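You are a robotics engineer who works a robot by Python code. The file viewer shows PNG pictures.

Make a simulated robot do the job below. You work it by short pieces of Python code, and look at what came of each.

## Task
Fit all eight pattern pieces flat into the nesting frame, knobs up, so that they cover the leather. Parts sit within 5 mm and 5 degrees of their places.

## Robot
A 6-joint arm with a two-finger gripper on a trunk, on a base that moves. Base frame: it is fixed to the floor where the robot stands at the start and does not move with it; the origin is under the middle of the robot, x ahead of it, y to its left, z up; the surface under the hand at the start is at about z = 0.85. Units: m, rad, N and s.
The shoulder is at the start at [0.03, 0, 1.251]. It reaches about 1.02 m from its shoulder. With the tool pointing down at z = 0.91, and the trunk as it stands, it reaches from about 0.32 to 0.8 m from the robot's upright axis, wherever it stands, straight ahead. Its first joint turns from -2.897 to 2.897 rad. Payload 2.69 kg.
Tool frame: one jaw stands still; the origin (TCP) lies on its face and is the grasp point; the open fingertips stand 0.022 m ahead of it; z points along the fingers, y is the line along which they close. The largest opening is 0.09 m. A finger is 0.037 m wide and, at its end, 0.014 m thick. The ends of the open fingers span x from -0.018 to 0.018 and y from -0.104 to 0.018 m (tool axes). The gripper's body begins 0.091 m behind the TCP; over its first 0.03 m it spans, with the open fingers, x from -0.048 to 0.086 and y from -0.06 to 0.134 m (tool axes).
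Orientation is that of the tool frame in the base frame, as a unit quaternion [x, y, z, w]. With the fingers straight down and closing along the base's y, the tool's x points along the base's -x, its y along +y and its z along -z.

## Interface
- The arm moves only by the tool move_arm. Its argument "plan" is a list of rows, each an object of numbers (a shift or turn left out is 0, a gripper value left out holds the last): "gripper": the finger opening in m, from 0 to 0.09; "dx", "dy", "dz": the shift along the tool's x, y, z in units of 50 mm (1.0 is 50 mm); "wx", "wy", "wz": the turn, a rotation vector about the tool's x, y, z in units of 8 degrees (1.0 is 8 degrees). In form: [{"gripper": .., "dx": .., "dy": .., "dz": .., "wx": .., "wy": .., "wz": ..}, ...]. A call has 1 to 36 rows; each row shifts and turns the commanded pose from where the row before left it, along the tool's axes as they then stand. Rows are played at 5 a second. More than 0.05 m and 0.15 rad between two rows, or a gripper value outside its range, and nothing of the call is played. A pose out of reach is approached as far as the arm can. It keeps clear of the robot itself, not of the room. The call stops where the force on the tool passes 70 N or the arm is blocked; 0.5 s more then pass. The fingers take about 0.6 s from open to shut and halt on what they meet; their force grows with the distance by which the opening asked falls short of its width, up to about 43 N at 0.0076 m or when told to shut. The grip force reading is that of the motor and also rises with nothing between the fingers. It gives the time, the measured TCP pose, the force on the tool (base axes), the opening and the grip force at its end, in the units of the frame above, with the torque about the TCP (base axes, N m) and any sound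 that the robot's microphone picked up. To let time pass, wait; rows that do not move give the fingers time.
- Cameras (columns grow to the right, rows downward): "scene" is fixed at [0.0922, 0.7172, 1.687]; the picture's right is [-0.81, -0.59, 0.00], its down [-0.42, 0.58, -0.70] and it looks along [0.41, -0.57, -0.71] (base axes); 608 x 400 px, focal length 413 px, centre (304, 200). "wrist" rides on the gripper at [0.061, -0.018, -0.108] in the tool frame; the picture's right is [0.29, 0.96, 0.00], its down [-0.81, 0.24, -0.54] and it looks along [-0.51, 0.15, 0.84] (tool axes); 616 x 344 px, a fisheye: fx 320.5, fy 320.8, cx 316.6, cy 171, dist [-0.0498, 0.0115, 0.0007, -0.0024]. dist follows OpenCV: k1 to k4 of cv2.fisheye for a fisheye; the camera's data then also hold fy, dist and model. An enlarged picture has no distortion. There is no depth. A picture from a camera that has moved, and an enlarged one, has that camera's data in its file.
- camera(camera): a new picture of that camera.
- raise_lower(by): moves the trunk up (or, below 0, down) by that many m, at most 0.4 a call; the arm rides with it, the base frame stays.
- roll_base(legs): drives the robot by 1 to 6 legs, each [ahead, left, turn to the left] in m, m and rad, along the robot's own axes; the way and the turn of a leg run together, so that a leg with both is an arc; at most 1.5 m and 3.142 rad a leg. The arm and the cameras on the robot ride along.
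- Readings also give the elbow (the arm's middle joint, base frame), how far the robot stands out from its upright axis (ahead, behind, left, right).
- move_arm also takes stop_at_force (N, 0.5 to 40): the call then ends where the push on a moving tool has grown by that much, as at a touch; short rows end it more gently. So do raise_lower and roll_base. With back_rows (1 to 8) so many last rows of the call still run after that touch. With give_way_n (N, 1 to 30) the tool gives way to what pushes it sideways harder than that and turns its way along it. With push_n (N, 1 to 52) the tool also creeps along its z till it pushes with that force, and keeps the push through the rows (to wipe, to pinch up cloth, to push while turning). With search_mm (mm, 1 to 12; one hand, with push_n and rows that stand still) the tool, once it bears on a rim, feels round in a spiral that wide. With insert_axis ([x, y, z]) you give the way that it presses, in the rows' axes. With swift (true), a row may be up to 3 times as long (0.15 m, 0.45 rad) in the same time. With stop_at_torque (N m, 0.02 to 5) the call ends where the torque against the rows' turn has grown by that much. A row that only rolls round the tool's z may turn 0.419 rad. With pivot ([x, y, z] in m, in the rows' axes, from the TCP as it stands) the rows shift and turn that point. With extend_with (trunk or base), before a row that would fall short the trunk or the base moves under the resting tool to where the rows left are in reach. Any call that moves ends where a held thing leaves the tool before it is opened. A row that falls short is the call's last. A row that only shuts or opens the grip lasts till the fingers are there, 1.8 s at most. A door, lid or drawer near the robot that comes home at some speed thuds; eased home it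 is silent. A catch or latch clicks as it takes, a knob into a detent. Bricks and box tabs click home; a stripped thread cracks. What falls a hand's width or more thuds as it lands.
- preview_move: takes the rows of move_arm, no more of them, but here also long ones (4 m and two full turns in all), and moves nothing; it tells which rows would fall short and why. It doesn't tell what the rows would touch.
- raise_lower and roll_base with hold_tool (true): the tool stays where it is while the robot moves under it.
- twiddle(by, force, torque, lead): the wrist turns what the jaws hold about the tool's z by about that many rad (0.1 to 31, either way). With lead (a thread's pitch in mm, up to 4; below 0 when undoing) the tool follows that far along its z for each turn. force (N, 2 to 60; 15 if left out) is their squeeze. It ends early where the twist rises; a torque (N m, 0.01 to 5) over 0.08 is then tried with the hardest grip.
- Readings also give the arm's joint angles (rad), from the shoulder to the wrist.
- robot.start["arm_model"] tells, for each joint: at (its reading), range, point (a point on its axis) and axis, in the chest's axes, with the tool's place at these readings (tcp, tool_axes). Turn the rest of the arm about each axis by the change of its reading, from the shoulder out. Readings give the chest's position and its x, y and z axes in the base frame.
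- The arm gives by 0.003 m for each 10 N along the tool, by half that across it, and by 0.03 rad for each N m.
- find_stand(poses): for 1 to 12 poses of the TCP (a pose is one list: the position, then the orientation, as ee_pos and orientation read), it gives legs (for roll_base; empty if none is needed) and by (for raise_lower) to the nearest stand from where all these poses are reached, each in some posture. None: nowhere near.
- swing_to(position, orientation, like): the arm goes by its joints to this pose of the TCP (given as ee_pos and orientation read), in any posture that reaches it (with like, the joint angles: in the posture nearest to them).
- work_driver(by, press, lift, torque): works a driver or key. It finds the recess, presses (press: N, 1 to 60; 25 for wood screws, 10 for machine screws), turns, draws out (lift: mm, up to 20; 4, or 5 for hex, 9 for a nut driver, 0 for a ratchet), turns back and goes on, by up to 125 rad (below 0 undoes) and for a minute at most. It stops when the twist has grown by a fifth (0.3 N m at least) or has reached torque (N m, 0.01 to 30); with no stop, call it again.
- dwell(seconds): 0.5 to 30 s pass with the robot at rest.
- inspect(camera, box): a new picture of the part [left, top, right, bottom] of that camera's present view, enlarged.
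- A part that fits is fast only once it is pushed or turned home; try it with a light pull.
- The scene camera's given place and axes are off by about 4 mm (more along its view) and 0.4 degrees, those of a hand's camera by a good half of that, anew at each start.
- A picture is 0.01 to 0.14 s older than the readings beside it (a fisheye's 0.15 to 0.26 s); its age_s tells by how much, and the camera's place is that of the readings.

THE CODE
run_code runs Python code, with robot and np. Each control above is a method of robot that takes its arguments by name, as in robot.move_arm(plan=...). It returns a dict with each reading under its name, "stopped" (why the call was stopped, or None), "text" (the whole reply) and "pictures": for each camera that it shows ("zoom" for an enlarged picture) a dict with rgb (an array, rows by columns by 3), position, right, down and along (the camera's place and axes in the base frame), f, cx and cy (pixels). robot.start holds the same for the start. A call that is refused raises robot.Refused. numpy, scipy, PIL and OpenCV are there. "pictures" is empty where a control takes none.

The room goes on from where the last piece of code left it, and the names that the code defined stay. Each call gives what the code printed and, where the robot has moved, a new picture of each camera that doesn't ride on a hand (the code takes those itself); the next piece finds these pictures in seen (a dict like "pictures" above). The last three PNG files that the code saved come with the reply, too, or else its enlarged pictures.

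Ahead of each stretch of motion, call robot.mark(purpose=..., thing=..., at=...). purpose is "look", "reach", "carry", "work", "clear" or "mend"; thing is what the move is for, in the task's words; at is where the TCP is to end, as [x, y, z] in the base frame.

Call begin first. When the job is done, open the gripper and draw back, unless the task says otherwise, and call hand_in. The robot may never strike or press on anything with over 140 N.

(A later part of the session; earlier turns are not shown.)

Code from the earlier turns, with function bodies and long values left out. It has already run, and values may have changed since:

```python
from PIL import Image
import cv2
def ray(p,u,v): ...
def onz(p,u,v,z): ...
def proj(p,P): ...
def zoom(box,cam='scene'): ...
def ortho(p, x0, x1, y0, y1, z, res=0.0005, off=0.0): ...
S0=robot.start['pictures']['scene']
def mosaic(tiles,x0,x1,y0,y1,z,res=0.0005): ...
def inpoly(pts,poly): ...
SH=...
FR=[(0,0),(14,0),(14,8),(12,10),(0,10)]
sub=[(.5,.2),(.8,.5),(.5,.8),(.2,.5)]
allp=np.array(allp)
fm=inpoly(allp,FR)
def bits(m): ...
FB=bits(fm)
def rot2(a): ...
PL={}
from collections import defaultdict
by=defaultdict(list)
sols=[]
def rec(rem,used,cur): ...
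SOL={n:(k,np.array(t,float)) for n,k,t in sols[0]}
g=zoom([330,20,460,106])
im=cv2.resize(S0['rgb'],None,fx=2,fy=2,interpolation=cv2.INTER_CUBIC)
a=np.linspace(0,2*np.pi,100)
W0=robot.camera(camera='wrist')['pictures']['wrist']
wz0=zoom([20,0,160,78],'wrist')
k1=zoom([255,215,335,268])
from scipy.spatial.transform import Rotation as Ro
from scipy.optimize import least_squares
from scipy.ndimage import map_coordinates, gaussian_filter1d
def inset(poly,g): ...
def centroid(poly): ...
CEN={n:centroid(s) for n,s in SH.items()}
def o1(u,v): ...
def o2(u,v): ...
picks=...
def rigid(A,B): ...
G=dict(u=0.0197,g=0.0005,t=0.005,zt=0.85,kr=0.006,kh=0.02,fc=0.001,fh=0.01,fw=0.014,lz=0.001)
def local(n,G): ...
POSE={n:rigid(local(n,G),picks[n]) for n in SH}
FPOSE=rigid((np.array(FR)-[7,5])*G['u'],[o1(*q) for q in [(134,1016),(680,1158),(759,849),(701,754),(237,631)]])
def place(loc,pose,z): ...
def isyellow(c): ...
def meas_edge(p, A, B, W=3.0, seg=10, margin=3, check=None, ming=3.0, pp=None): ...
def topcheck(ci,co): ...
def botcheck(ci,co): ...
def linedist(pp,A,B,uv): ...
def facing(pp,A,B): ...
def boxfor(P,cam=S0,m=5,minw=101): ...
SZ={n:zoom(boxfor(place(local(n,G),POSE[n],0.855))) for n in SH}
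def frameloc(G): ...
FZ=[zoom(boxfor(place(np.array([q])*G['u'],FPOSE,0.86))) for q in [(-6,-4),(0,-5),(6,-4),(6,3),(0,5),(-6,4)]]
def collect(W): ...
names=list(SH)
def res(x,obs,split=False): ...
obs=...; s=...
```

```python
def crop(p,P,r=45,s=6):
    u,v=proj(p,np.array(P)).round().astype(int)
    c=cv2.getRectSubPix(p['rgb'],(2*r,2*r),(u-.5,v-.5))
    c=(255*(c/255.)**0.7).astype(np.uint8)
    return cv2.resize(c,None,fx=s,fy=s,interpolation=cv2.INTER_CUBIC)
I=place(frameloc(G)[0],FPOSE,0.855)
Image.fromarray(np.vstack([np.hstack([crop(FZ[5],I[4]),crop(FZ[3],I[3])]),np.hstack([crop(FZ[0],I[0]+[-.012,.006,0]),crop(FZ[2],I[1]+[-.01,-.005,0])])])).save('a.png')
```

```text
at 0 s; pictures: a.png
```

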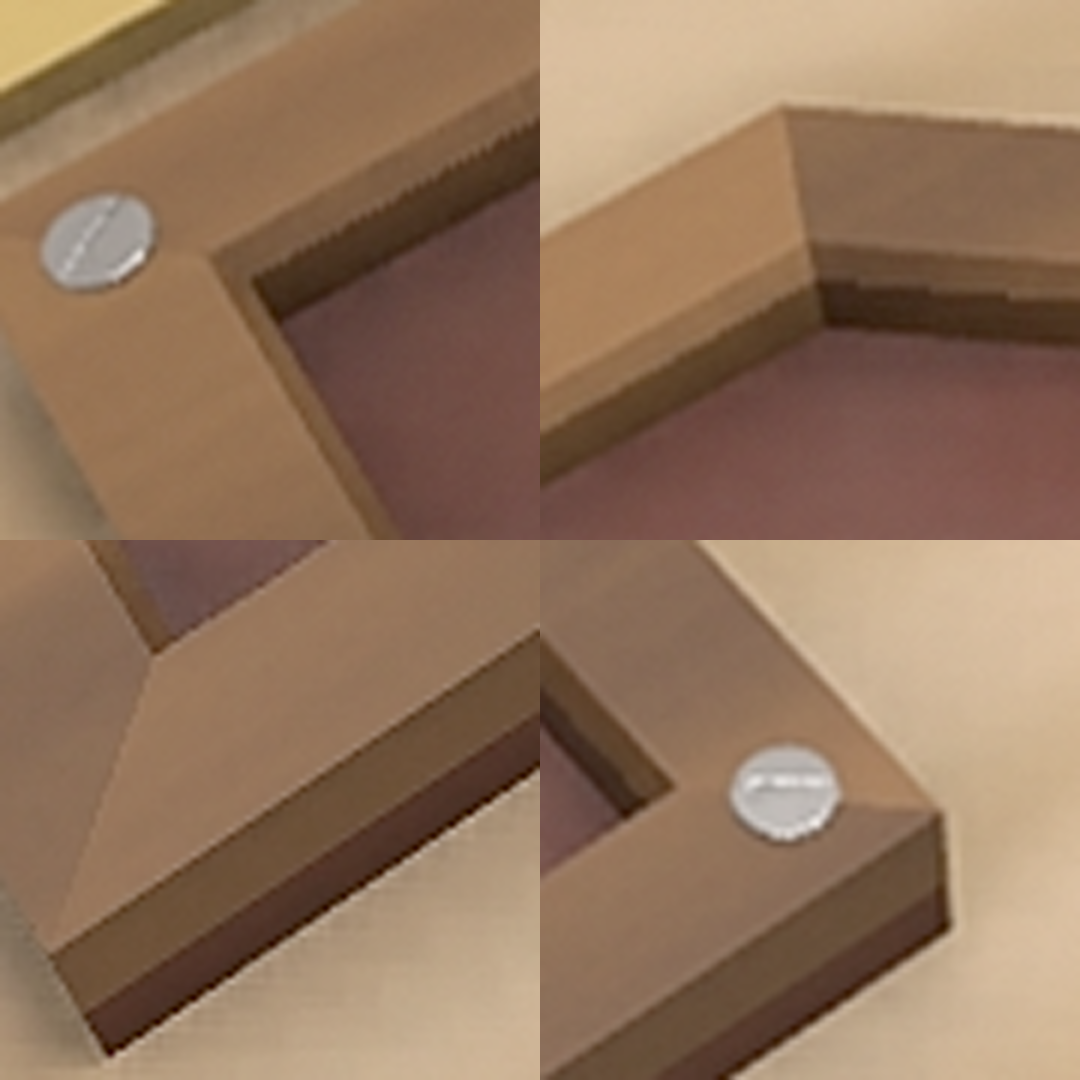

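```python
lib=r'''
def fedge(kind,g):
    off,z={'ot':(g['fo'],g['fh']),'ob':(g['fo'],0),'om':(g['fo'],g['lz']),'ib':(g['fc'],g['lz']),'ic':(g['fc'],g['fh']-g['ch']),'it':(g['fc']+g['cw'],g['fh'])}[kind]
    return inset((np.array(FR)-[7,5])*g['u'],-off),g['zt']+z
def isleather(c): return c[1]<0.66*c[0]+3 and c[2]>0.8*c[1] and c[0]>c[2]*1.25 and c[0]>35
def isrim(c): return 0.5*c[0]<c[1]<0.8*c[0] and c[2]<0.85*c[1] and c[0]<175
def istable(c): return c[0]>120 and 0.72*c[0]<c[1]<0.9*c[0] and 0.48*c[0]<c[2]<0.8*c[0]
def frame_obs(p,pp,g,fp,W):
    out=[]
    for kind in ['ot','ob','om','ib','ic','it']:
        L,z=fedge(kind,g);T=place(L,fp,z)
        for i in range(5):
            A,B=T[i],T[(i+1)%5];fa=facing(pp,A,B);ck=None
            if kind=='ot':
                if fa<0: ck=lambda a,b:isrim(a) and istable(b) and b.sum()>1.15*a.sum()
                elif fa>.3: ck=lambda a,b:isrim(a) and isrim(b) and b.sum()<.85*a.sum()
            if kind=='ob' and fa>.3: ck=lambda a,b:a[0]>a[2] and istable(b) and a.sum()<.6*b.sum()
            if kind=='om' and fa>.4: ck=lambda a,b:isrim(a) and b[0]>b[2] and b.sum()<.95*a.sum()
            if kind=='ib' and fa<-.3: ck=lambda a,b:isleather(a) and isrim(b) and b.sum()<a.sum()
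            if kind=='ic' and fa<-.3: ck=lambda a,b:isrim(b) and a[0]>a[2] and a.sum()<.85*b.sum()
            if kind=='ic' and 0<fa<.3: ck=lambda a,b:isrim(b) and isleather(a)
            if kind=='it' and fa<0: ck=lambda a,b:isrim(b) and isrim(a) and a.sum()<b.sum()
            if kind=='it' and fa>g['cw']/g['ch']: ck=lambda a,b:isrim(b) and isleather(a)
            if ck is None: continue
            m=meas_edge(p,A,B,W,seg=16,margin=6,check=ck,pp=pp,ming=2.5)
            if len(m)>1: out.append((kind,i,np.array(m)))
    return out
def knob_sil(pp,c,g):
    # c: knob foot centre (3D). sample points on outline with outward partner
    v=pp['position']-c; az=np.arctan2(v[1],v[0]); S=[]; sl=np.hypot(v[0],v[1])/v[2]
    e=lambda a:np.array([np.cos(a),np.sin(a),0])
    if sl>0.2:
        for a in np.radians(np.arange(-70,71,14)): S.append(('kb',c+g['kr']*e(az+a),e(az+a)))
    for a in np.radians(np.arange(110,251,14)): S.append(('kt',c+g['kr2']*e(az+a)+[0,0,g['kh']],e(az+a)))
    if sl>0.4:
        for sg in(-1,1):
            for h in (.002,.005,.008): S.append(('ks',c+g['kr']*e(az+sg*np.pi/2)+[0,0,h],e(az+sg*np.pi/2)))
    return S
def knob_obs(p,pp,c,g,W):
    if 'f32' not in p: p['f32']=p['rgb'].astype(np.float32)
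    out=defaultdict(list);h,w=p['rgb'].shape[:2];o=np.arange(-W-4,W+4.01,.25)
    for k,P,e in knob_sil(pp,c,g):
        a,b=proj(pp,np.array([P,P+e*1e-3]));n=(b-a)/np.linalg.norm(b-a);q=a+o[:,None]*n-.5
        if q.min()<1 or q[:,0].max()>w-2 or q[:,1].max()>h-2: continue
        pr=cv2.remap(p['f32'],q[None,:,0].astype(np.float32),q[None,:,1].astype(np.float32),cv2.INTER_LINEAR)[0]
        gr=gaussian_filter1d(pr[:,:2].mean(1),2.5,order=1)*4;j=16+np.argmax(gr[16:-16])
        if gr[j]<10 or gr[j]<gr[j-1] or gr[j]<gr[j+1] or pr[j-12].max()>95 or pr[j-12][2]>pr[j-12][0]+14 or pr[j+12][0]<pr[j+12][2]*1.2: continue
        dj=0.5*(gr[j-1]-gr[j+1])/(gr[j-1]-2*gr[j]+gr[j+1]); out[k].append(a+(o[j]+.25*dj)*n)
    return [(k,0,np.array(v)) for k,v in out.items()]
def knob_res(pp,k,c,g,uv):
    d=pp['along']+np.outer((uv[:,0]-pp['cx'])/pp['f'],pp['right'])+np.outer((uv[:,1]-pp['cy'])/pp['f'],pp['down'])
    v=c-pp['position'];sc=pp['f']/(v@pp['along'])
    if k=='ks': return (abs(d[:,0]*v[1]-d[:,1]*v[0])/np.hypot(d[:,0],d[:,1])-g['kr'])*sc
    z,r=(0,g['kr']) if k=='kb' else (g['kh'],g['kr2'])
    q=d[:,:2]*((v[2]+z)/d[:,2])[:,None]-v[:2]
    return (np.linalg.norm(q,axis=1)-r)*sc*(0.7 if k=='kb' else 0.4)
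def piece_obs(p,pp,n,g,pose,z,W):
    out=[];T=place(local(n,g),pose,z+g['t']);Bt=place(local(n,g),pose,z)
    for i in range(len(T)):
        j=(i+1)%len(T); fa=facing(pp,T[i],T[j])
        if not 0<fa<0.15:
            m=meas_edge(p,T[i],T[j],W,check=topcheck,pp=pp)
            if m: out.append(('top',i,np.array(m)))
        if fa>0.35:
            m=meas_edge(p,Bt[i],Bt[j],W,check=lambda a,b:botcheck(a,b) and a[0]>1.4*a[2] and b[0]>b[2],pp=pp)
            if m: out.append(('bot',i,np.array(m)))
    return out
def campp(p,d):
    R=np.array([p['right'],p['down'],p['along']]).T; U,_,V=np.linalg.svd(R);R=U@V
    R2=R@Ro.from_rotvec(d[3:]).as_matrix()
    return dict(position=p['position']+R@d[:3],right=R2[:,0],down=R2[:,1],along=R2[:,2],f=p['f'],cx=p['cx'],cy=p['cy'],rgb=p['rgb'],**({k:p[k] for k in('fy','dist','model')} if 'dist' in p else {}))
'''
exec(lib)
G.update(lz=.005,fh=.013,fc=.001,cw=.0015,ch=.003,fo=.017,kr2=.0065,kh=.019)
oc=[o1(*q) for q in [(100,1035),(697,1191),(789,845),(721,726),(218,593)]]
oc=np.array([onz(S0,*proj(S0,np.r_[q,0.855]),0.863)[:2] for q in oc])
FPOSE=rigid(fedge('ot',G)[0],oc);print(FPOSE,(place(fedge('ot',G)[0],FPOSE,0)[:,:2]-oc).round(4))
fk=['lz','fh','fc','cw','ch','fo']
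for W in (4,2.5,2):
    fo=[(p,)+o for p in FZ for o in frame_obs(p,p,G,FPOSE,W)]
    def fres(x,split=False):
        g=dict(G,**dict(zip(fk,x[3:])));r=[]
        for p,k,i,uv in fo:
            L,z=fedge(k,g);T=place(L,x[:3],z);r.append(linedist(p,T[i],T[(i+1)%5],uv))
        return r if split else np.concatenate(r)
    s=least_squares(fres,np.r_[FPOSE,[G[k] for k in fk]],loss='cauchy',f_scale=.4,x_scale=1e-3)
    FPOSE=s.x[:3];G.update(zip(fk,s.x[3:]));print(s.x.round(5),np.median(abs(s.fun)),len(s.fun))
print([(o[1]+str(o[2]),len(r),round(float(np.median(r)),1)) for o,r in zip(fo,fres(s.x,True))])
kp=dict(body=o1(368,452),card=o1(645,535),flap=o1(958,750),trap=o1(776,248),bigL=o1(942,442),smallL=o1(875,1093),tri=o2(706,369),strip=o2(431,806))
KL={}
for n in names:
    c=np.r_[kp[n],G['zt']+G['t']];g=dict(G)
    for W in(5,3):
        ko=knob_obs(SZ[n],SZ[n],c,g,W)
        s=least_squares(lambda x:np.concatenate([knob_res(SZ[n],k,np.r_[x[:2],c[2]],dict(G,kr=x[2],kr2=x[3],kh=x[4]),uv) for k,_,uv in ko]),[*c[:2],.006,.0065,.019],loss='cauchy',f_scale=.4,x_scale=1e-3)
        c[:2]=s.x[:2];g.update(kr=s.x[2],kr2=s.x[3],kh=s.x[4])
    KL[n]=rot2(-POSE[n][2])@(c[:2]-POSE[n][:2])
    print(n,s.x.round(4),(KL[n]*1000).round(1),(KL[n]/G['u']+CEN[n]).round(2))
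```

```text
[ 0.60846406  0.42439492 -1.82988928] [[-0.0016  0.0025]
 [-0.0037 -0.0012]
 [ 0.0005 -0.0022]
 [ 0.0019 -0.0008]
 [ 0.0028  0.0018]]
[ 6.08440e-01  4.24260e-01 -1.83098e+00  5.18000e-03  1.35600e-02
  8.90000e-04  1.15000e-03  2.92000e-03  1.54900e-02] 0.12288853772002284 708
[ 6.08320e-01  4.24320e-01 -1.83084e+00  5.40000e-03  1.37500e-02
  8.60000e-04  1.16000e-03  2.90000e-03  1.44300e-02] 0.09511998550057399 715
[ 6.08230e-01  4.24380e-01 -1.83084e+00  5.72000e-03  1.39100e-02
  7.50000e-04  1.25000e-03  2.80000e-03  1.43300e-02] 0.09953777828249599 797
[('ot0', 25, 0.2), ('ob0', 24, 0.1), ('om0', 24, -0.1), ('ic4', 20, 0.4), ('it0', 23, 0.1), ('ot0', 36, 0.0), ('ob0', 34, -0.1), ('om0', 35, -0.2), ('it0', 41, -0.1), ('ot0', 18, -0.0), ('ot1', 17, 0.3), ('ob0', 16, -0.0), ('om0', 17, -0.2), ('ib1', 17, -0.1), ('ic1', 17, -0.1), ('it0', 19, -0.1), ('it1', 16, 0.1), ('ot1', 19, 0.3), ('ot2', 8, 0.0), ('ot3', 14, 0.0), ('ib1', 15, 0.0), ('ib2', 7, 0.0), ('ib3', 15, -0.1), ('ic1', 16, -0.0), ('ic2', 7, 0.1), ('ic3', 14, 0.0), ('it1', 16, 0.3), ('it2', 7, 0.1), ('it3', 14, -0.0), ('ot2', 5, -0.1), ('ot3', 25, -0.0), ('ib2', 4, -0.1), ('ib3', 35, -0.0), ('ic2', 5, -0.1), ('ic3', 35, 0.1), ('it2', 5, -0.1), ('it3', 35, 0.0), ('ot3', 12, -0.1), ('ib3', 25, -0.2), ('ic3', 24, -0.1), ('ic4', 13, 0.2), ('it3', 23, -0.1)]
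body [0.8336 0.4666 0.0058 0.0065 0.019 ] [2.2 0.1] [3.   4.01]
card [0.7919 0.3278 0.0058 0.0065 0.019 ] [0.1 5.9] [3.5  2.31]
flap [0.6845 0.1711 0.0058 0.0056 0.018 ] [ 0.1 -3.5] [3.01 2.61]
trap [0.9353 0.2625 0.0058 0.0065 0.019 ] [ 0.1 -2.1] [4.   1.01]
bigL [0.8386 0.1795 0.0058 0.0065 0.019 ] [-11.    6.2] [2.41 2.91]
smallL [0.5131 0.213  0.0058 0.0061 0.0159] [0.3 9.1] [0.9  2.91]
tri [ 0.5272 -0.526   0.0058  0.0065  0.019 ] [-1.   1.6] [0.62 1.41]
strip [ 0.418  -0.4574  0.0058  0.0065  0.019 ] [0.4 0.2] [0.52 2.51]
at 0 s; pictures: none, as the robot has not moved
```

```python
lib2=r'''
import time
from scipy.sparse import lil_matrix
def camR(p):
    R=np.array([p['right'],p['down'],p['along']]).T; U,_,V=np.linalg.svd(R);return U@V
GK=['u','g','t','zt','kr','kr2','kh','lz','fh','fc','cw','ch','fo']
def gof(X): return dict(zip(GK,X['G']))
def toolpose(X,k):
    p,R=STOP[k];d=X['n%d'%k]; p=p+d[:3];R=Ro.from_rotvec(d[3:]).as_matrix()@R
    if k in BASEOF:
        b=X[BASEOF[k]];Rb=Ro.from_rotvec([0,0,b[2]]).as_matrix();p=Rb@p+[b[0],b[1],0];R=Rb@R
    return p,R
def campose(X,cam,k):
    if cam=='scene': p,R,d=S0['position'],RS,X['ds']
    else:
        tp,tR=toolpose(X,k);p,R,d=tp+tR@MP,tR@MR,X['dw']
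    return p+R@d[:3],R@Ro.from_rotvec(d[3:]).as_matrix()
FLIP=np.diag([-1.,1,-1])
def objpose(X,inst,k):
    # pose of the piece's underside
    v=X[inst];g=gof(X);where=inst.split(':')[1][0]
    if where=='h':
        tp,tR=toolpose(X,k);R=tR@FLIP
        return tp+R@v[:3],R@Ro.from_rotvec([v[3],v[4],0]).as_matrix()@Ro.from_rotvec([0,0,v[5]]).as_matrix()
    return np.array([v[0],v[1],g['zt']+(g['lz'] if where=='f' else 0)]),Ro.from_rotvec([0,0,v[2]]).as_matrix()
def relcam(X,V,inst):
    cp,cR=campose(X,V['cam'],V['k']);op,oR=objpose(X,inst,V['k']);R=oR.T@cR;p=V['p']
    return dict(position=oR.T@(cp-op),right=R[:,0],down=R[:,1],along=R[:,2],f=p['f'],cx=p['cx'],cy=p['cy'])
def worldcam(X,V):
    cp,R=campose(X,V['cam'],V['k']);p=V['p']
    return dict(p,position=cp,right=R[:,0],down=R[:,1],along=R[:,2])
Z3=np.zeros(3)
def measure(X,V,inst,W):
    pp=relcam(X,V,inst);n=inst.split(':')[0];g=dict(gof(X),zt=0)
    if n=='frame': return frame_obs(V['p'],pp,g,Z3,W)
    o=piece_obs(V['p'],pp,n,g,Z3,0,W)
    if ':f' in inst or ':h' in inst: o=[q for q in o if q[0]=='top']
    if ':h' not in inst: o+=knob_obs(V['p'],pp,np.r_[X['k_'+n],g['t']],g,W)
    return o
def blockres(X,V,inst,obs,split=False):
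    pp=relcam(X,V,inst);n=inst.split(':')[0];g=dict(gof(X),zt=0);r=[];C={}
    for k,i,uv in obs:
        if k[0]=='k': r.append(knob_res(pp,k,np.r_[X['k_'+n],g['t']],g,uv));continue
        if k not in C:
            L,z=fedge(k,g) if n=='frame' else (local(n,g),g['t'] if k=='top' else 0)
            C[k]=np.c_[L,np.full(len(L),z)]
        T=C[k];r.append(linedist(pp,T[i],T[(i+1)%len(T)],uv))
    return r if split else (np.concatenate(r) if r else np.zeros(0))
def deps(V,inst):
    d={'G',inst,'ds' if V['cam']=='scene' else 'dw','k_'+inst.split(':')[0]}
    if V['cam']=='wrist' or ':h' in inst: d|={'n%d'%V['k'],BASEOF.get(V['k'])}
    return d
def solve(X,blocks,free,iters=5,c=0.5,sig=0.6):
    off={};N=0
    for f in free: off[f]=N;N+=len(X[f])
    for it in range(iters):
        H=np.eye(N)*1.0;b=np.zeros(N);allr=[]
        for f in free:
            if f in PRI:
                m,s=PRI[f];i=np.arange(len(X[f]))+off[f];H[i,i]+=1/s**2;b[i]+=(X[f]-m)/s**2
        for B in blocks:
            V,inst,obs=B['V'],B['inst'],B['obs']
            if not obs: continue
            fs=[f for f in free if f in deps(V,inst)]
            if not fs: continue
            r=blockres(X,V,inst,obs);allr.append(r);J=[];ix=[]
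            for f in fs:
                for j in range(len(X[f])):
                    X[f][j]+=1e-6;J.append((blockres(X,V,inst,obs)-r)/1e-6);X[f][j]-=1e-6;ix.append(off[f]+j)
            J=np.array(J).T;cc=max(c,2*np.median(abs(r)));w=1/(1+(r/cc)**2)/(sig*cc/c)**2
            H[np.ix_(ix,ix)]+=J.T@(J*w[:,None]);b[ix]+=J.T@(w*r)
        dx=-np.linalg.solve(H,b)
        for f in free: X[f]=X[f]+dx[off[f]:off[f]+len(X[f])]
    sd=np.sqrt(np.diag(np.linalg.inv(H)))
    return {f:sd[off[f]:off[f]+len(X[f])] for f in free}
def remeasure(X,blocks,W):
    for B in blocks: B['obs']=measure(X,B['V'],B['inst'],W)
def report(X,blocks):
    for B in blocks:
        r=blockres(X,B['V'],B['inst'],B['obs']);print(' ',B['V']['cam'],B['V']['k'],B['inst'],len(r),np.median(abs(r)).round(2) if len(r) else '',end=';')
    print()
def overlay(X,V,insts,blocks=(),s=1.5):
    im=cv2.resize(V['p']['rgb'],None,fx=s,fy=s,interpolation=cv2.INTER_CUBIC);g=dict(gof(X),zt=0)
    a=np.linspace(0,2*np.pi,30)
    for inst in insts:
        pp=relcam(X,V,inst);n=inst.split(':')[0]
        if n=='frame': Ls=[place(fedge(k,g)[0],Z3,fedge(k,g)[1]) for k in('ot','it')]
        else: Ls=[place(local(n,g),Z3,g['t']),place(np.c_[np.cos(a),np.sin(a)]*g['kr2']+X['k_'+n],Z3,g['t']+g['kh'])]
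        for L in Ls:
            for A,B in zip(L,np.roll(L,-1,0)):
                Q=A+np.linspace(0,1,20)[:,None]*(B-A);Q=Q[(Q-pp['position'])@pp['along']>.02]
                if len(Q)>1: cv2.polylines(im,[((proj(pp,Q)*s-.5)*16).round().astype(np.int32)],False,(0,255,255),1,cv2.LINE_AA,4)
    for B in blocks:
        if B['V'] is V:
            for k,i,uv in B['obs']:
                for q in uv: cv2.circle(im,tuple((q*s-.5).round().astype(int).tolist()),1,(255,0,0),-1)
    return im
def show(ims,name='a.png',cols=2):
    h=max(i.shape[0] for i in ims);w=max(i.shape[1] for i in ims);cols=min(cols,len(ims));rows=(len(ims)+cols-1)//cols
    o=np.zeros((h*rows,w*cols,3),np.uint8)
    for j,i in enumerate(ims): o[j//cols*h:j//cols*h+i.shape[0],j%cols*w:j%cols*w+i.shape[1]]=i
    Image.fromarray(o).save(name)
def newstop(base=None):
    w=robot.camera(camera='wrist')['pictures']['wrist'];R=camR(w)@MR.T;k=len(STOP)
    STOP.append((w['position']-R@MP,R));WP.append(w);X['n%d'%k]=np.zeros(6);PRI['n%d'%k]=(0,np.array([.0003]*3+[.002]*3))
    if base: BASEOF[k]=base
    return k
def instpts(inst,k):
    n=inst.split(':')[0];g=dict(gof(X),zt=0);op,oR=objpose(X,inst,k)
    L=place(fedge('ot',g)[0],Z3,g['fh']) if n=='frame' else np.vstack([place(local(n,g),Z3,0),np.r_[X['k_'+n],.024]])
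    return L@oR.T+op
def wview(P,k,m=10,minw=70):
    wc=worldcam(X,dict(cam='wrist',k=k,p=WP[k]));uv=proj(wc,P);lo=uv.min(0)-m;hi=uv.max(0)+m
    c=(lo+hi)/2;hw=np.maximum((hi-lo)/2,minw/2);lo=np.maximum(c-hw,0);hi=np.minimum(c+hw,[616,344])
    if (hi-lo).min()<20: return None
    return dict(cam='wrist',k=k,p=zoom([*lo,*hi],'wrist'))
def sview(P,k,**kw):
    sc=worldcam(X,dict(cam='scene',k=k,p=S0));return dict(cam='scene',k=k,p=zoom(boxfor(P,sc,**kw)))
'''
exec(lib2)
np.set_printoptions(suppress=True,linewidth=160)
RS=camR(S0);R0=Ro.from_quat(robot.start['orientation']).as_matrix()
MR=R0.T@camR(W0);MP=R0.T@(W0['position']-robot.start['ee_pos']);print(MP,MR)
G.update(kh=.016,kr=.0058,kr2=.006)
STOP=[];WP=[];BASEOF={}
X=dict(G=np.array([G[k] for k in GK]),ds=np.zeros(6),dw=np.zeros(6));X['frame:t']=FPOSE.copy()
PRI=dict(ds=(0,np.array([.003,.003,.006,.005,.005,.005])),dw=(0,np.array([.002,.002,.003,.003,.003,.003])))
for n in names: X[n+':t']=POSE[n].copy();X['k_'+n]=KL[n].copy()
newstop()
BL=[dict(V=dict(cam='scene',k=0,p=SZ[n]),inst=n+':t') for n in names]+[dict(V=dict(cam='scene',k=0,p=p),inst='frame:t') for p in FZ]
remeasure(X,BL,2.5)
nb=[]
for n in names+['frame']:
    V=wview(instpts(n+':t',0),0)
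    if n=='strip': V=dict(cam='wrist',k=0,p=wz0)
    if V: nb.append(dict(V=V,inst=n+':t'))
remeasure(X,nb,12)
show([overlay(X,B['V'],[B['inst']],nb,.8) for B in nb],cols=3)
```

```text
[ 0.06165197 -0.01746024 -0.10831221] [[ 0.28677787 -0.80828456 -0.51423198]
 [ 0.95799563  0.24290395  0.15245343]
 [ 0.00168322 -0.53635226  0.84399255]]
at 0 s; pictures: a.png
```

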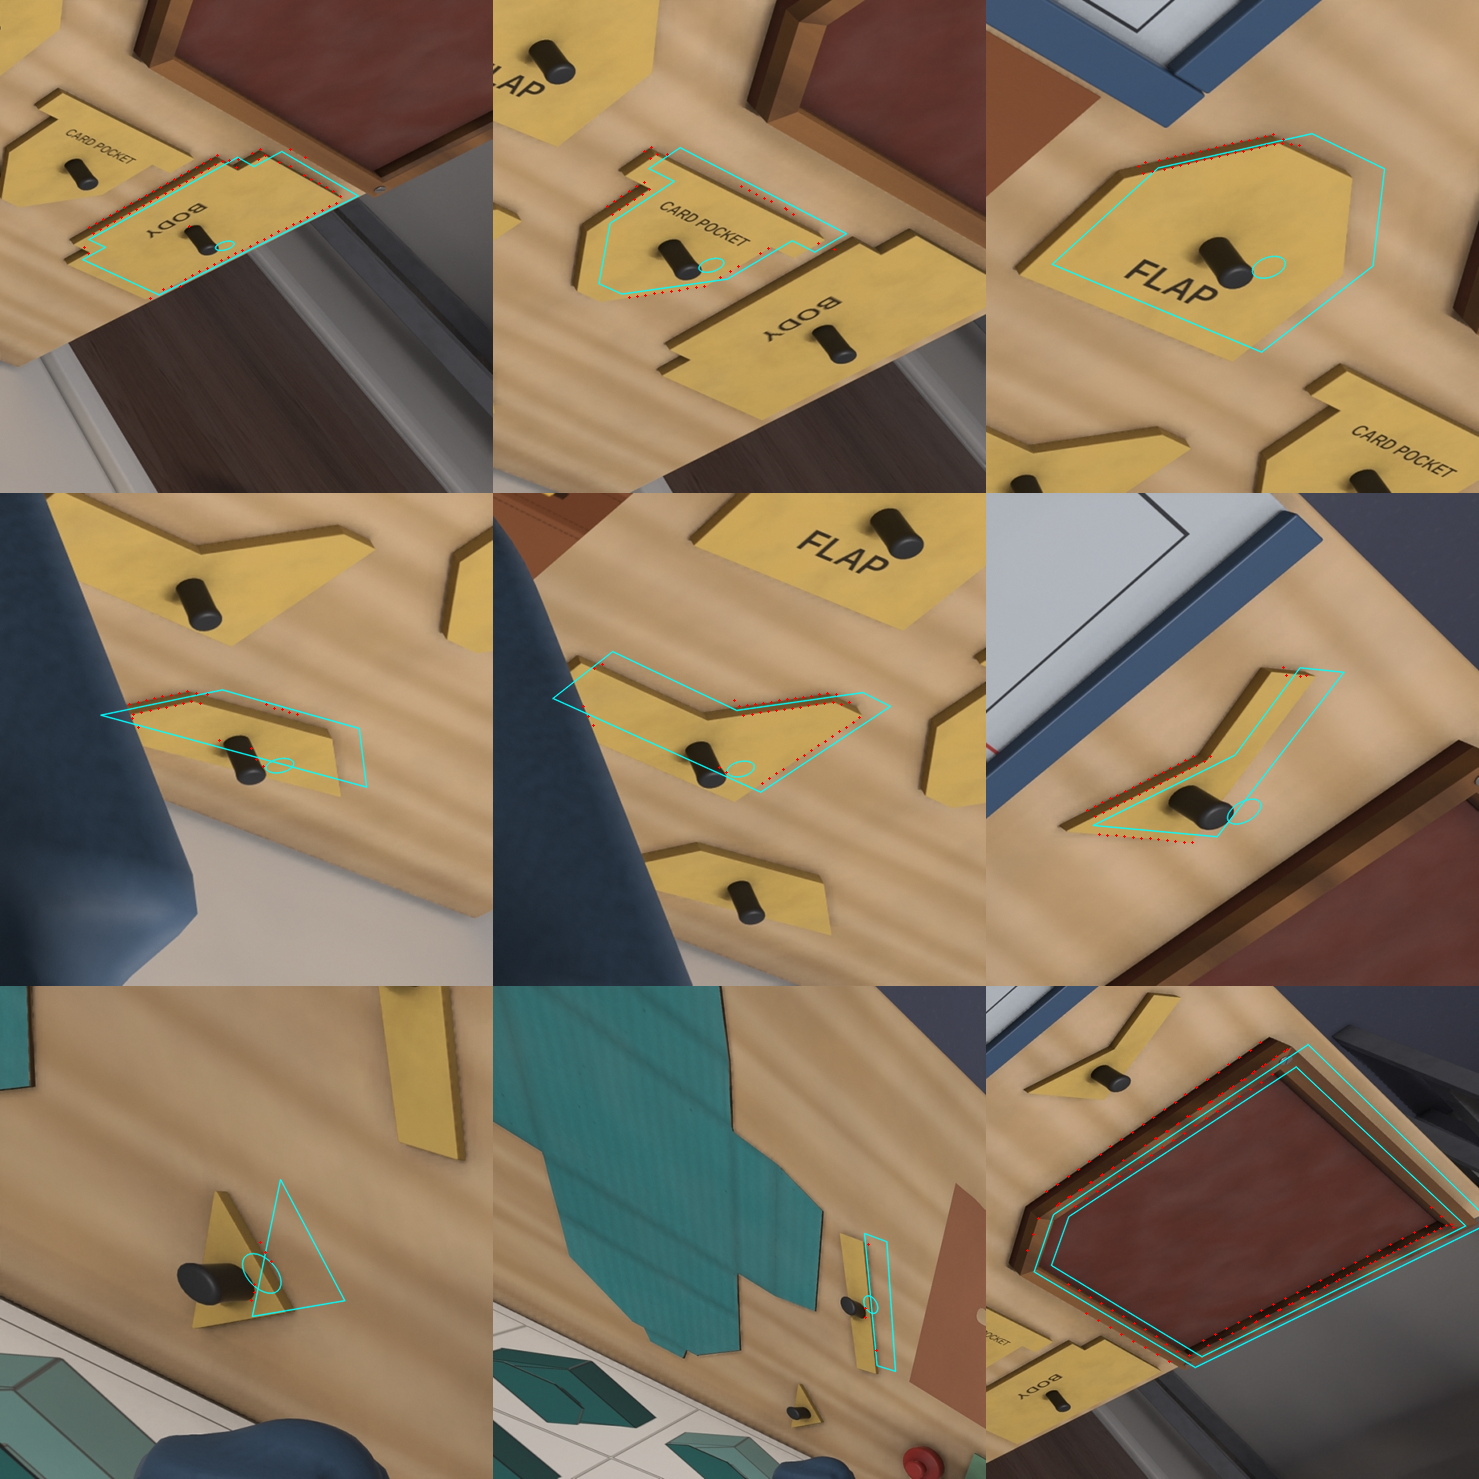

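```python
kt=dict(body=(207,250),card=(193,273),flap=(252,277),trap=(252,284),bigL=(219,287),smallL=(228,324),tri=(197,297),strip=(355,320))
def remap_pt(P,X2,dz):
    uv=proj(S0,P);return onz(worldcam(X2,dict(cam='scene',k=0,p=S0)),*uv,P[2]+dz)
def r0(x):
    X2=dict(X,ds=x[:6],dw=x[6:12]);r=[]
    for B in nb[:8]:
        n=B['inst'][:-2];P=place(KL[n][None],POSE[n],.85+.0046+.016)[0]
        r+=list((proj(worldcam(X2,B['V']),remap_pt(P,X2,x[12]))-np.array(kt[n])/.8)/1.5)
    return np.r_[r,x[:6]/PRI['ds'][1],x[6:12]/PRI['dw'][1],x[12]/.005]
s=least_squares(r0,np.zeros(13),x_scale=1e-3);print(s.x.round(4),s.fun.round(1))
X['ds']=s.x[:6].copy();X['dw']=s.x[6:12].copy();X['G'][3]+=s.x[12]
for n in names+['frame']:
    po=POSE.get(n,FPOSE);a,b=[remap_pt(P,X,s.x[12]) for P in place(np.array([[0,0],[.05,0]]),po,.855)]
    X[n+':t']=np.r_[a[:2],np.arctan2(*(b-a)[1::-1])]
BL+=nb
t0=time.time()
for W in(5,2.5):
    remeasure(X,BL,W);sd=solve(X,BL,list(X),4)
report(X,BL);print(time.time()-t0)
for k in('G','ds','dw','n0'): print(k,(X[k]*1000).round(2),(sd[k]*1000).round(2))
for n in names: print(n,X[n+':t'].round(4),(X['k_'+n]/X['G'][0]+CEN[n]).round(2))
print(X['frame:t'])
show([overlay(X,B['V'],[B['inst']],nb,.8) for B in nb],cols=3)
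```

```text
[ 0.0004 -0.0023 -0.0037  0.0044 -0.0008 -0.0005  0.0005 -0.0005  0.0019  0.0014  0.0047  0.0035 -0.0001] [ 1.1 -0.1  1.6 -0.6 -1.8  0.2 -0.7 -0.2  0.  -0.3  0.4  0.9 -0.  -0.2  0.7 -0.   0.1 -0.8 -0.6  0.9 -0.2 -0.1  0.2 -0.3  0.6  0.5  1.6  1.2 -0. ]
  scene 0 body:t 149 0.08;  scene 0 card:t 132 0.1;  scene 0 flap:t 115 0.1;  scene 0 trap:t 112 0.09;  scene 0 bigL:t 117 0.09;  scene 0 smallL:t 89 0.07;  scene 0 tri:t 41 0.05;  scene 0 strip:t 69 0.09;  scene 0 frame:t 117 0.1;  scene 0 frame:t 146 0.09;  scene 0 frame:t 137 0.08;  scene 0 frame:t 152 0.08;  scene 0 frame:t 150 0.06;  scene 0 frame:t 98 0.09;  wrist 0 body:t 125 0.08;  wrist 0 card:t 138 0.15;  wrist 0 flap:t 173 0.16;  wrist 0 trap:t 102 0.14;  wrist 0 bigL:t 132 0.14;  wrist 0 smallL:t 132 0.1;  wrist 0 tri:t 69 0.16;  wrist 0 strip:t 76 0.05;  wrist 0 frame:t 235 0.08;
2.662186861038208
G [ 19.99   0.55   4.76 847.71   5.82   5.97  16.52   5.9   13.98   0.68   1.45   2.57  14.69] [0.1  0.02 0.03 2.84 0.04 0.12 0.14 0.05 0.08 0.06 0.04 0.06 0.09]
ds [ 0.97 -4.41 -7.29  2.08 -2.65 -0.58] [2.45 2.22 5.16 0.27 1.63 1.64]
dw [ 0.93 -0.9   3.87 -0.64  1.87  2.65] [1.96 1.79 2.48 1.67 1.87 2.14]
n0 [-0.    0.02 -0.04  1.3  -0.03 -0.6 ] [0.3  0.3  0.3  1.66 1.66 1.81]
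body [ 0.8457  0.467  -1.8288] [3.   4.01]
card [ 0.7976  0.3254 -1.8059] [3.5 2.3]
flap [ 0.6981  0.1642 -1.7474] [3.  2.6]
trap [ 0.9516  0.2576 -1.6817] [3.99 1.01]
bigL [ 0.8423  0.1641 -1.8285] [2.4  2.91]
smallL [ 0.5112  0.2056 -1.3799] [0.9  2.91]
tri [ 0.536  -0.5448 -1.1346] [0.61 1.4 ]
strip [ 0.4254 -0.4732 -1.5449] [0.51 2.51]
[ 0.61652441  0.42176783 -1.82858137]
at 0 s; pictures: a.png
```

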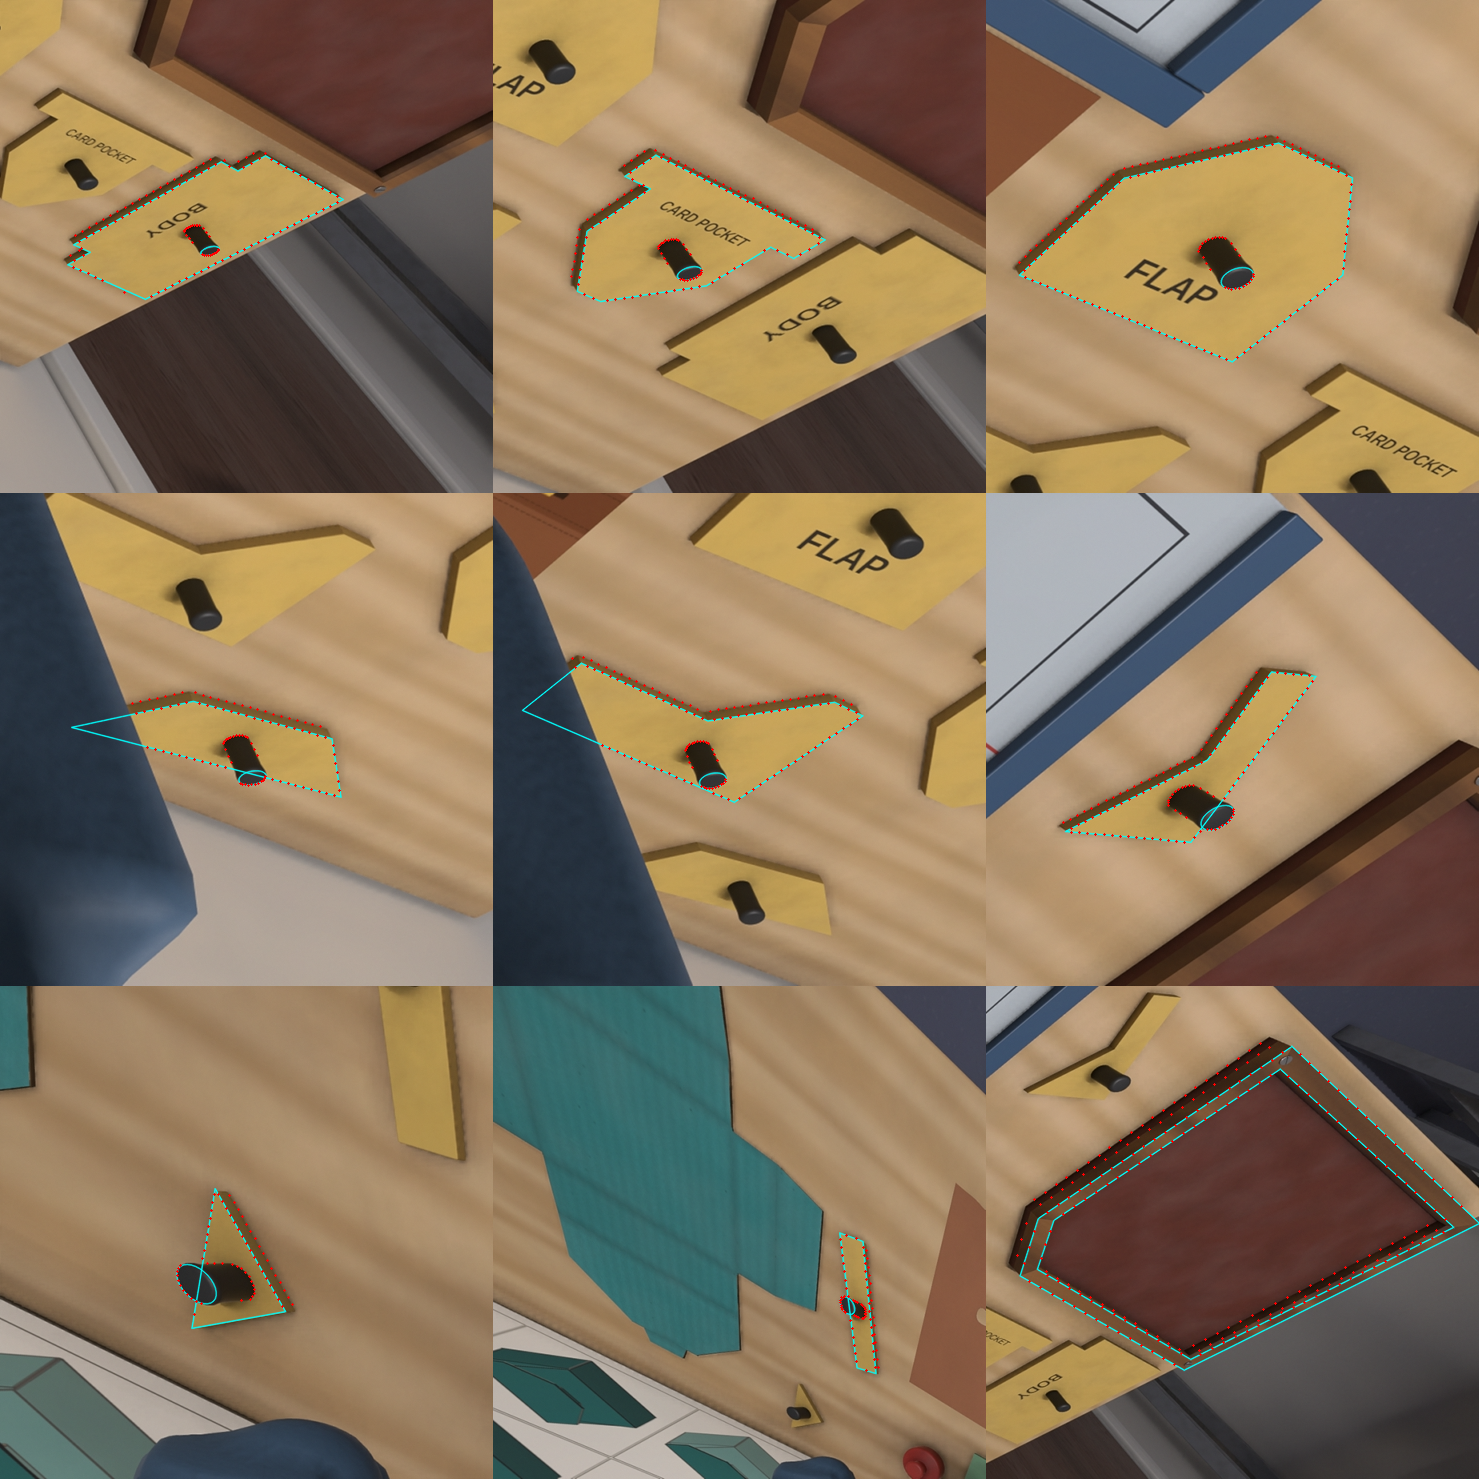

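```python
PRI['G']=(np.r_[.02,X['G'][1:]],np.r_[.00003,np.full(12,.02)])
sd=solve(X,BL,list(X),2)
SC=worldcam(X,dict(cam='scene',k=0,p=S0));zt=X['G'][3]
def fix(q,z=None): return onz(SC,*proj(S0,np.r_[q,.855]),zt if z is None else z)
def o0(u,v): return np.array([.9-v*.0005,.8-u*.0005])
fa,fb=fix(o0(340,752)),fix(o0(1400,1030));ts=(fa-fb)[:2];ts/=np.linalg.norm(ts);tn=np.array([ts[1],-ts[0]]);n0=fa[:2]@tn
NS=lambda P:np.array([P[:2]@tn-n0,P[:2]@ts]).round(3)
print(np.degrees(np.arctan2(tn[1],tn[0])),n0)
print('back',NS(fix(o1(335,25))),NS(fix(o1(1210,255))),'baseboard',NS(fix(o0(345,652),0)),'door',NS(fix(o0(200,595),0)))
print('sign1 foot',NS(fix(o1(1155,487))),NS(onz(SC,337,122,zt)),'sign2 foot',NS(fix(o2(560,128))),NS(fix(o2(1200,310))))
# sign top corner lies over its left edge
for (u,v),s_ in(((205.5,73),NS(fix(o1(1155,487)))[1]),((369.5,26),NS(fix(o2(560,128)))[1])):
    d=ray(SC,u,v);t=(s_-SC['position'][:2]@ts)/(d[:2]@ts);P=SC['position']+t*d;print('top',NS(P),P[2])
def target(n):
    g=gof(X);k,t=SOL[n];f=X['frame:t'];c=(rot2(k*np.pi/2)@CEN[n]+t-[7,5])*g['u']
    return np.r_[rot2(f[2])@c+f[:2],f[2]+k*np.pi/2]
def knobxy(n,pose): return rot2(pose[2])@X['k_'+n]+pose[:2]
wrap=lambda a:(a+np.pi)%(2*np.pi)-np.pi
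for n in names: print(n,NS(knobxy(n,X[n+':t'])),NS(knobxy(n,target(n))),knobxy(n,target(n)).round(3),np.degrees(wrap(target(n)[2]-X[n+':t'][2])).round(1))
a=zoom([400,150,608,400]);b=zoom([60,130,260,262])
show([a['rgb'],b['rgb'],zoom([0,40,330,344],'wrist')['rgb'],zoom([250,80,450,300],'wrist')['rgb']])
```

```text
-14.558449461604972 0.3575281500409583
back [0.557 0.734] [0.556 0.271] baseboard [0.551 0.79 ] door [0.57  0.948]
sign1 foot [0.434 0.268] [ 0.428 -0.15 ] sign2 foot [ 0.354 -0.347] [ 0.351 -0.517]
top [0.528 0.268] 1.1369807076317784
top [ 0.501 -0.347] 1.11240623244491
body [0.344 0.663] [0.174 0.623] [0.671 0.47 ] -90.0
card [0.339 0.516] [0.087 0.494] [0.554 0.366] 178.7
flap [0.273 0.334] [0.181 0.483] [0.643 0.332] 175.4
trap [0.497 0.489] [0.053 0.584] [0.544 0.462] 171.6
bigL [0.423 0.382] [0.092 0.636] [0.595 0.502] -0.0
smallL [0.094 0.331] [0.055 0.442] [0.51  0.324] 154.3
tri [ 0.299 -0.391] [0.221 0.531] [0.694 0.368] -39.8
strip [ 0.173 -0.351] [0.084 0.693] [0.601 0.56 ] -16.3
at 0 s; pictures: a.png
```

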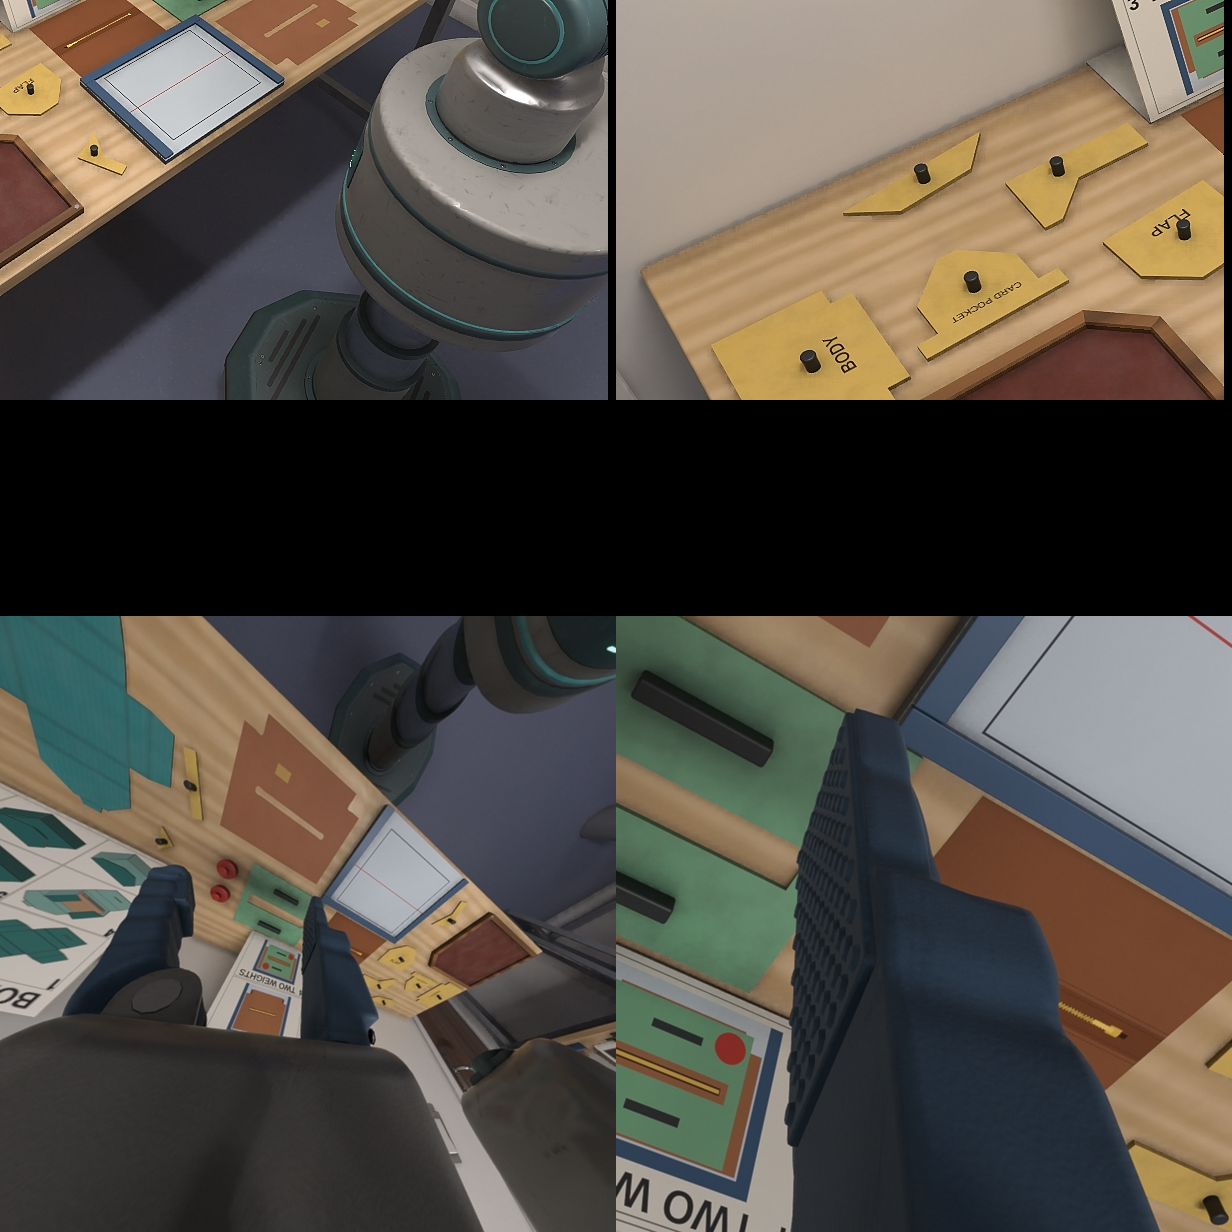

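```python
def toolov(V,segs,s=1.5):
    im=cv2.resize(V['p']['rgb'],None,fx=s,fy=s,interpolation=cv2.INTER_CUBIC);im=(255*(im/255.)**.7).astype(np.uint8)
    tp,tR=toolpose(X,V['k']);wc=worldcam(X,V)
    for sg in segs: cv2.polylines(im,[((proj(wc,np.array(sg)@tR.T+tp)*s-.5)*16).round().astype(np.int32)],True,(0,255,0),1,cv2.LINE_AA,4)
    return im
def rect(y0,y1,z,x=.0185): return [(-x,y0,z),(x,y0,z),(x,y1,z),(-x,y1,z)]
sg=[rect(0,.014,.022),rect(-.09,-.104,.022)]
Va=dict(cam='scene',k=0,p=zoom([345,35,446,101]));Vb=dict(cam='wrist',k=0,p=W0)
show([toolov(Va,sg,2),toolov(Vb,sg,2)],cols=1)
```

```text
at 0 s; pictures: a.png
```

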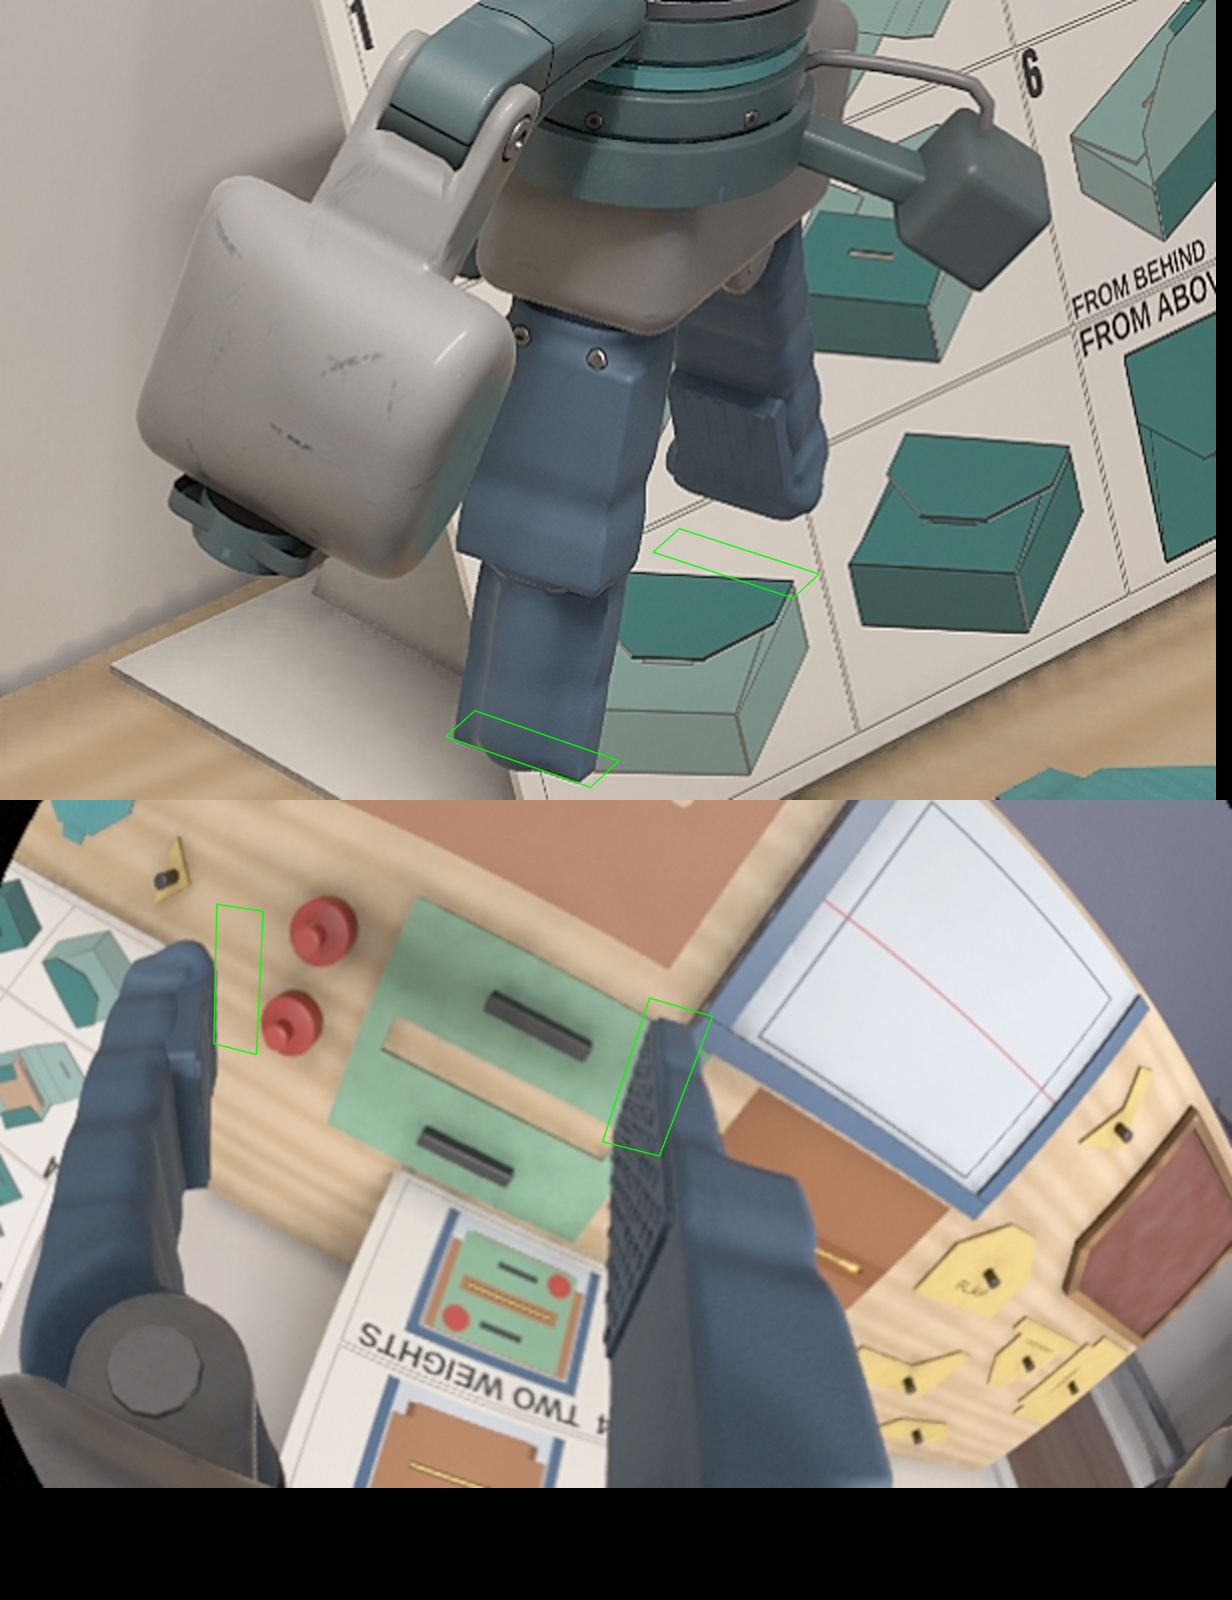

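```python
lib3=r'''
def Rz(a): return Ro.from_rotvec([0,0,a]).as_matrix()
def Rtool(psi,tilt=0): return Rz(np.radians(psi))@Ro.from_rotvec([0,-np.radians(tilt),0]).as_matrix()@FLIP
def psiof(R): return np.arctan2(-R[0,1],R[1,1])
def ease(t,a=0.35):
    t=np.clip(np.asarray(t,float),0,1);f=lambda s:0.5*(s-a/np.pi*np.sin(np.pi*s/a))
    return np.where(t<a,f(t),np.where(t>1-a,1-a-f(1-t),t-a/2))/(1-a)
def torows(P,Rs,grip=None):
    rows=[]
    for i in range(1,len(P)):
        d=Rs[i-1].T@(P[i]-P[i-1])/.05;w=np.degrees(Ro.from_matrix(Rs[i-1].T@Rs[i]).as_rotvec())/8
        r=dict(zip(['dx','dy','dz','wx','wy','wz'],[round(float(v),5) for v in(*d,*w)]))
        if grip is not None and grip[i-1] is not None: r['gripper']=float(grip[i-1])
        rows.append(r)
    return rows
def arc(p0,R0,p1,R1,turn=None,ztop=None,lead=3,tail=3,v=.04,w=.142,bulge=None):
    d=wrap(psiof(R1)-psiof(R0))
    if turn is not None: d=np.radians(turn)+wrap(d-np.radians(turn))
    rest=Ro.from_matrix((Rz(d)@R0).T@R1).as_rotvec();L=np.linalg.norm(p1-p0)
    m=max(L/v,abs(d)/w);nh=int(np.ceil(m+3.2));nh=max(nh,7);a=min(.5,3.2/nh);N=lead+nh+tail
    i=np.arange(N+1);h=ease((i-lead)/nh,a);P=p0+h[:,None]*(p1-p0)
    if bulge is not None: P=P+np.outer(4*h*(1-h),bulge)
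    if ztop is not None: P[:,2]=p0[2]+(ztop-p0[2])*ease(i/(lead+3),.5)+(p1[2]-ztop)*ease((i-(N-tail-4))/(tail+4),.5)
    else: P[:,2]=p0[2]+(p1[2]-p0[2])*ease(i/N,.5)
    return P,[Rz(d*s)@R0@Ro.from_rotvec(rest*s).as_matrix() for s in h]
def brief(r):
    print({k:r.get(k) for k in('stopped','t','ee_pos','ft_force','finger_gap','gripper_force','joint angles','chest position')},[l for l in r['text'].split('\n') if 'sound' in l.lower() or 'mean' in l.lower()])
def graspose(n,psi,tilt=0,tip=.004,clear=.0012,inst=None):
    g=gof(X);R=Rtool(psi,tilt);c=np.r_[knobxy(n,X[inst or n+':t']),g['zt']+g['t']+.012]
    return c+R[:,1]*(.006+clear)-R[:,2]*(.022-(.012-tip)),R
'''
exec(lib3)
pg,Rg=graspose('body',30)
robot.mark(purpose='reach',thing='BODY pattern piece',at=pg.tolist())
r=robot.roll_base(legs=[[0.161,0.116,0.0]]);print(r['text'])
```

```text
t: 1.9
ee_pos: [0.6534, -0.1183, 1.108]
orientation: [-0.001, 1.0, 0.001, -0.002]
ft_force: [0.9, 0.0, 0.1]
wrist_torque: [0.0, 0.02, -0.01]
finger_gap: 0.0896
gripper_force: 0.0
joint angles: [0.471, 0.497, 0.0, 1.878, 0.002, 0.768, -0.471]
elbow: [0.3929, 0.0139, 1.5877]
trunk travel left (down, up): [-0.32, 0.22]
robot x, y, heading: [0.158, 0.1139, 0.003]
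stands out: [0.556, 0.27, 0.27, 0.342]
chest position: [0.1638, 0.1141, 1.251]
chest axes: [[1.0, -0.0002, -0.0031], [0.0002, 1.0, 0.0011], [0.0031, -0.0011, 1.0]]
at 2 s; pictures: scene
```

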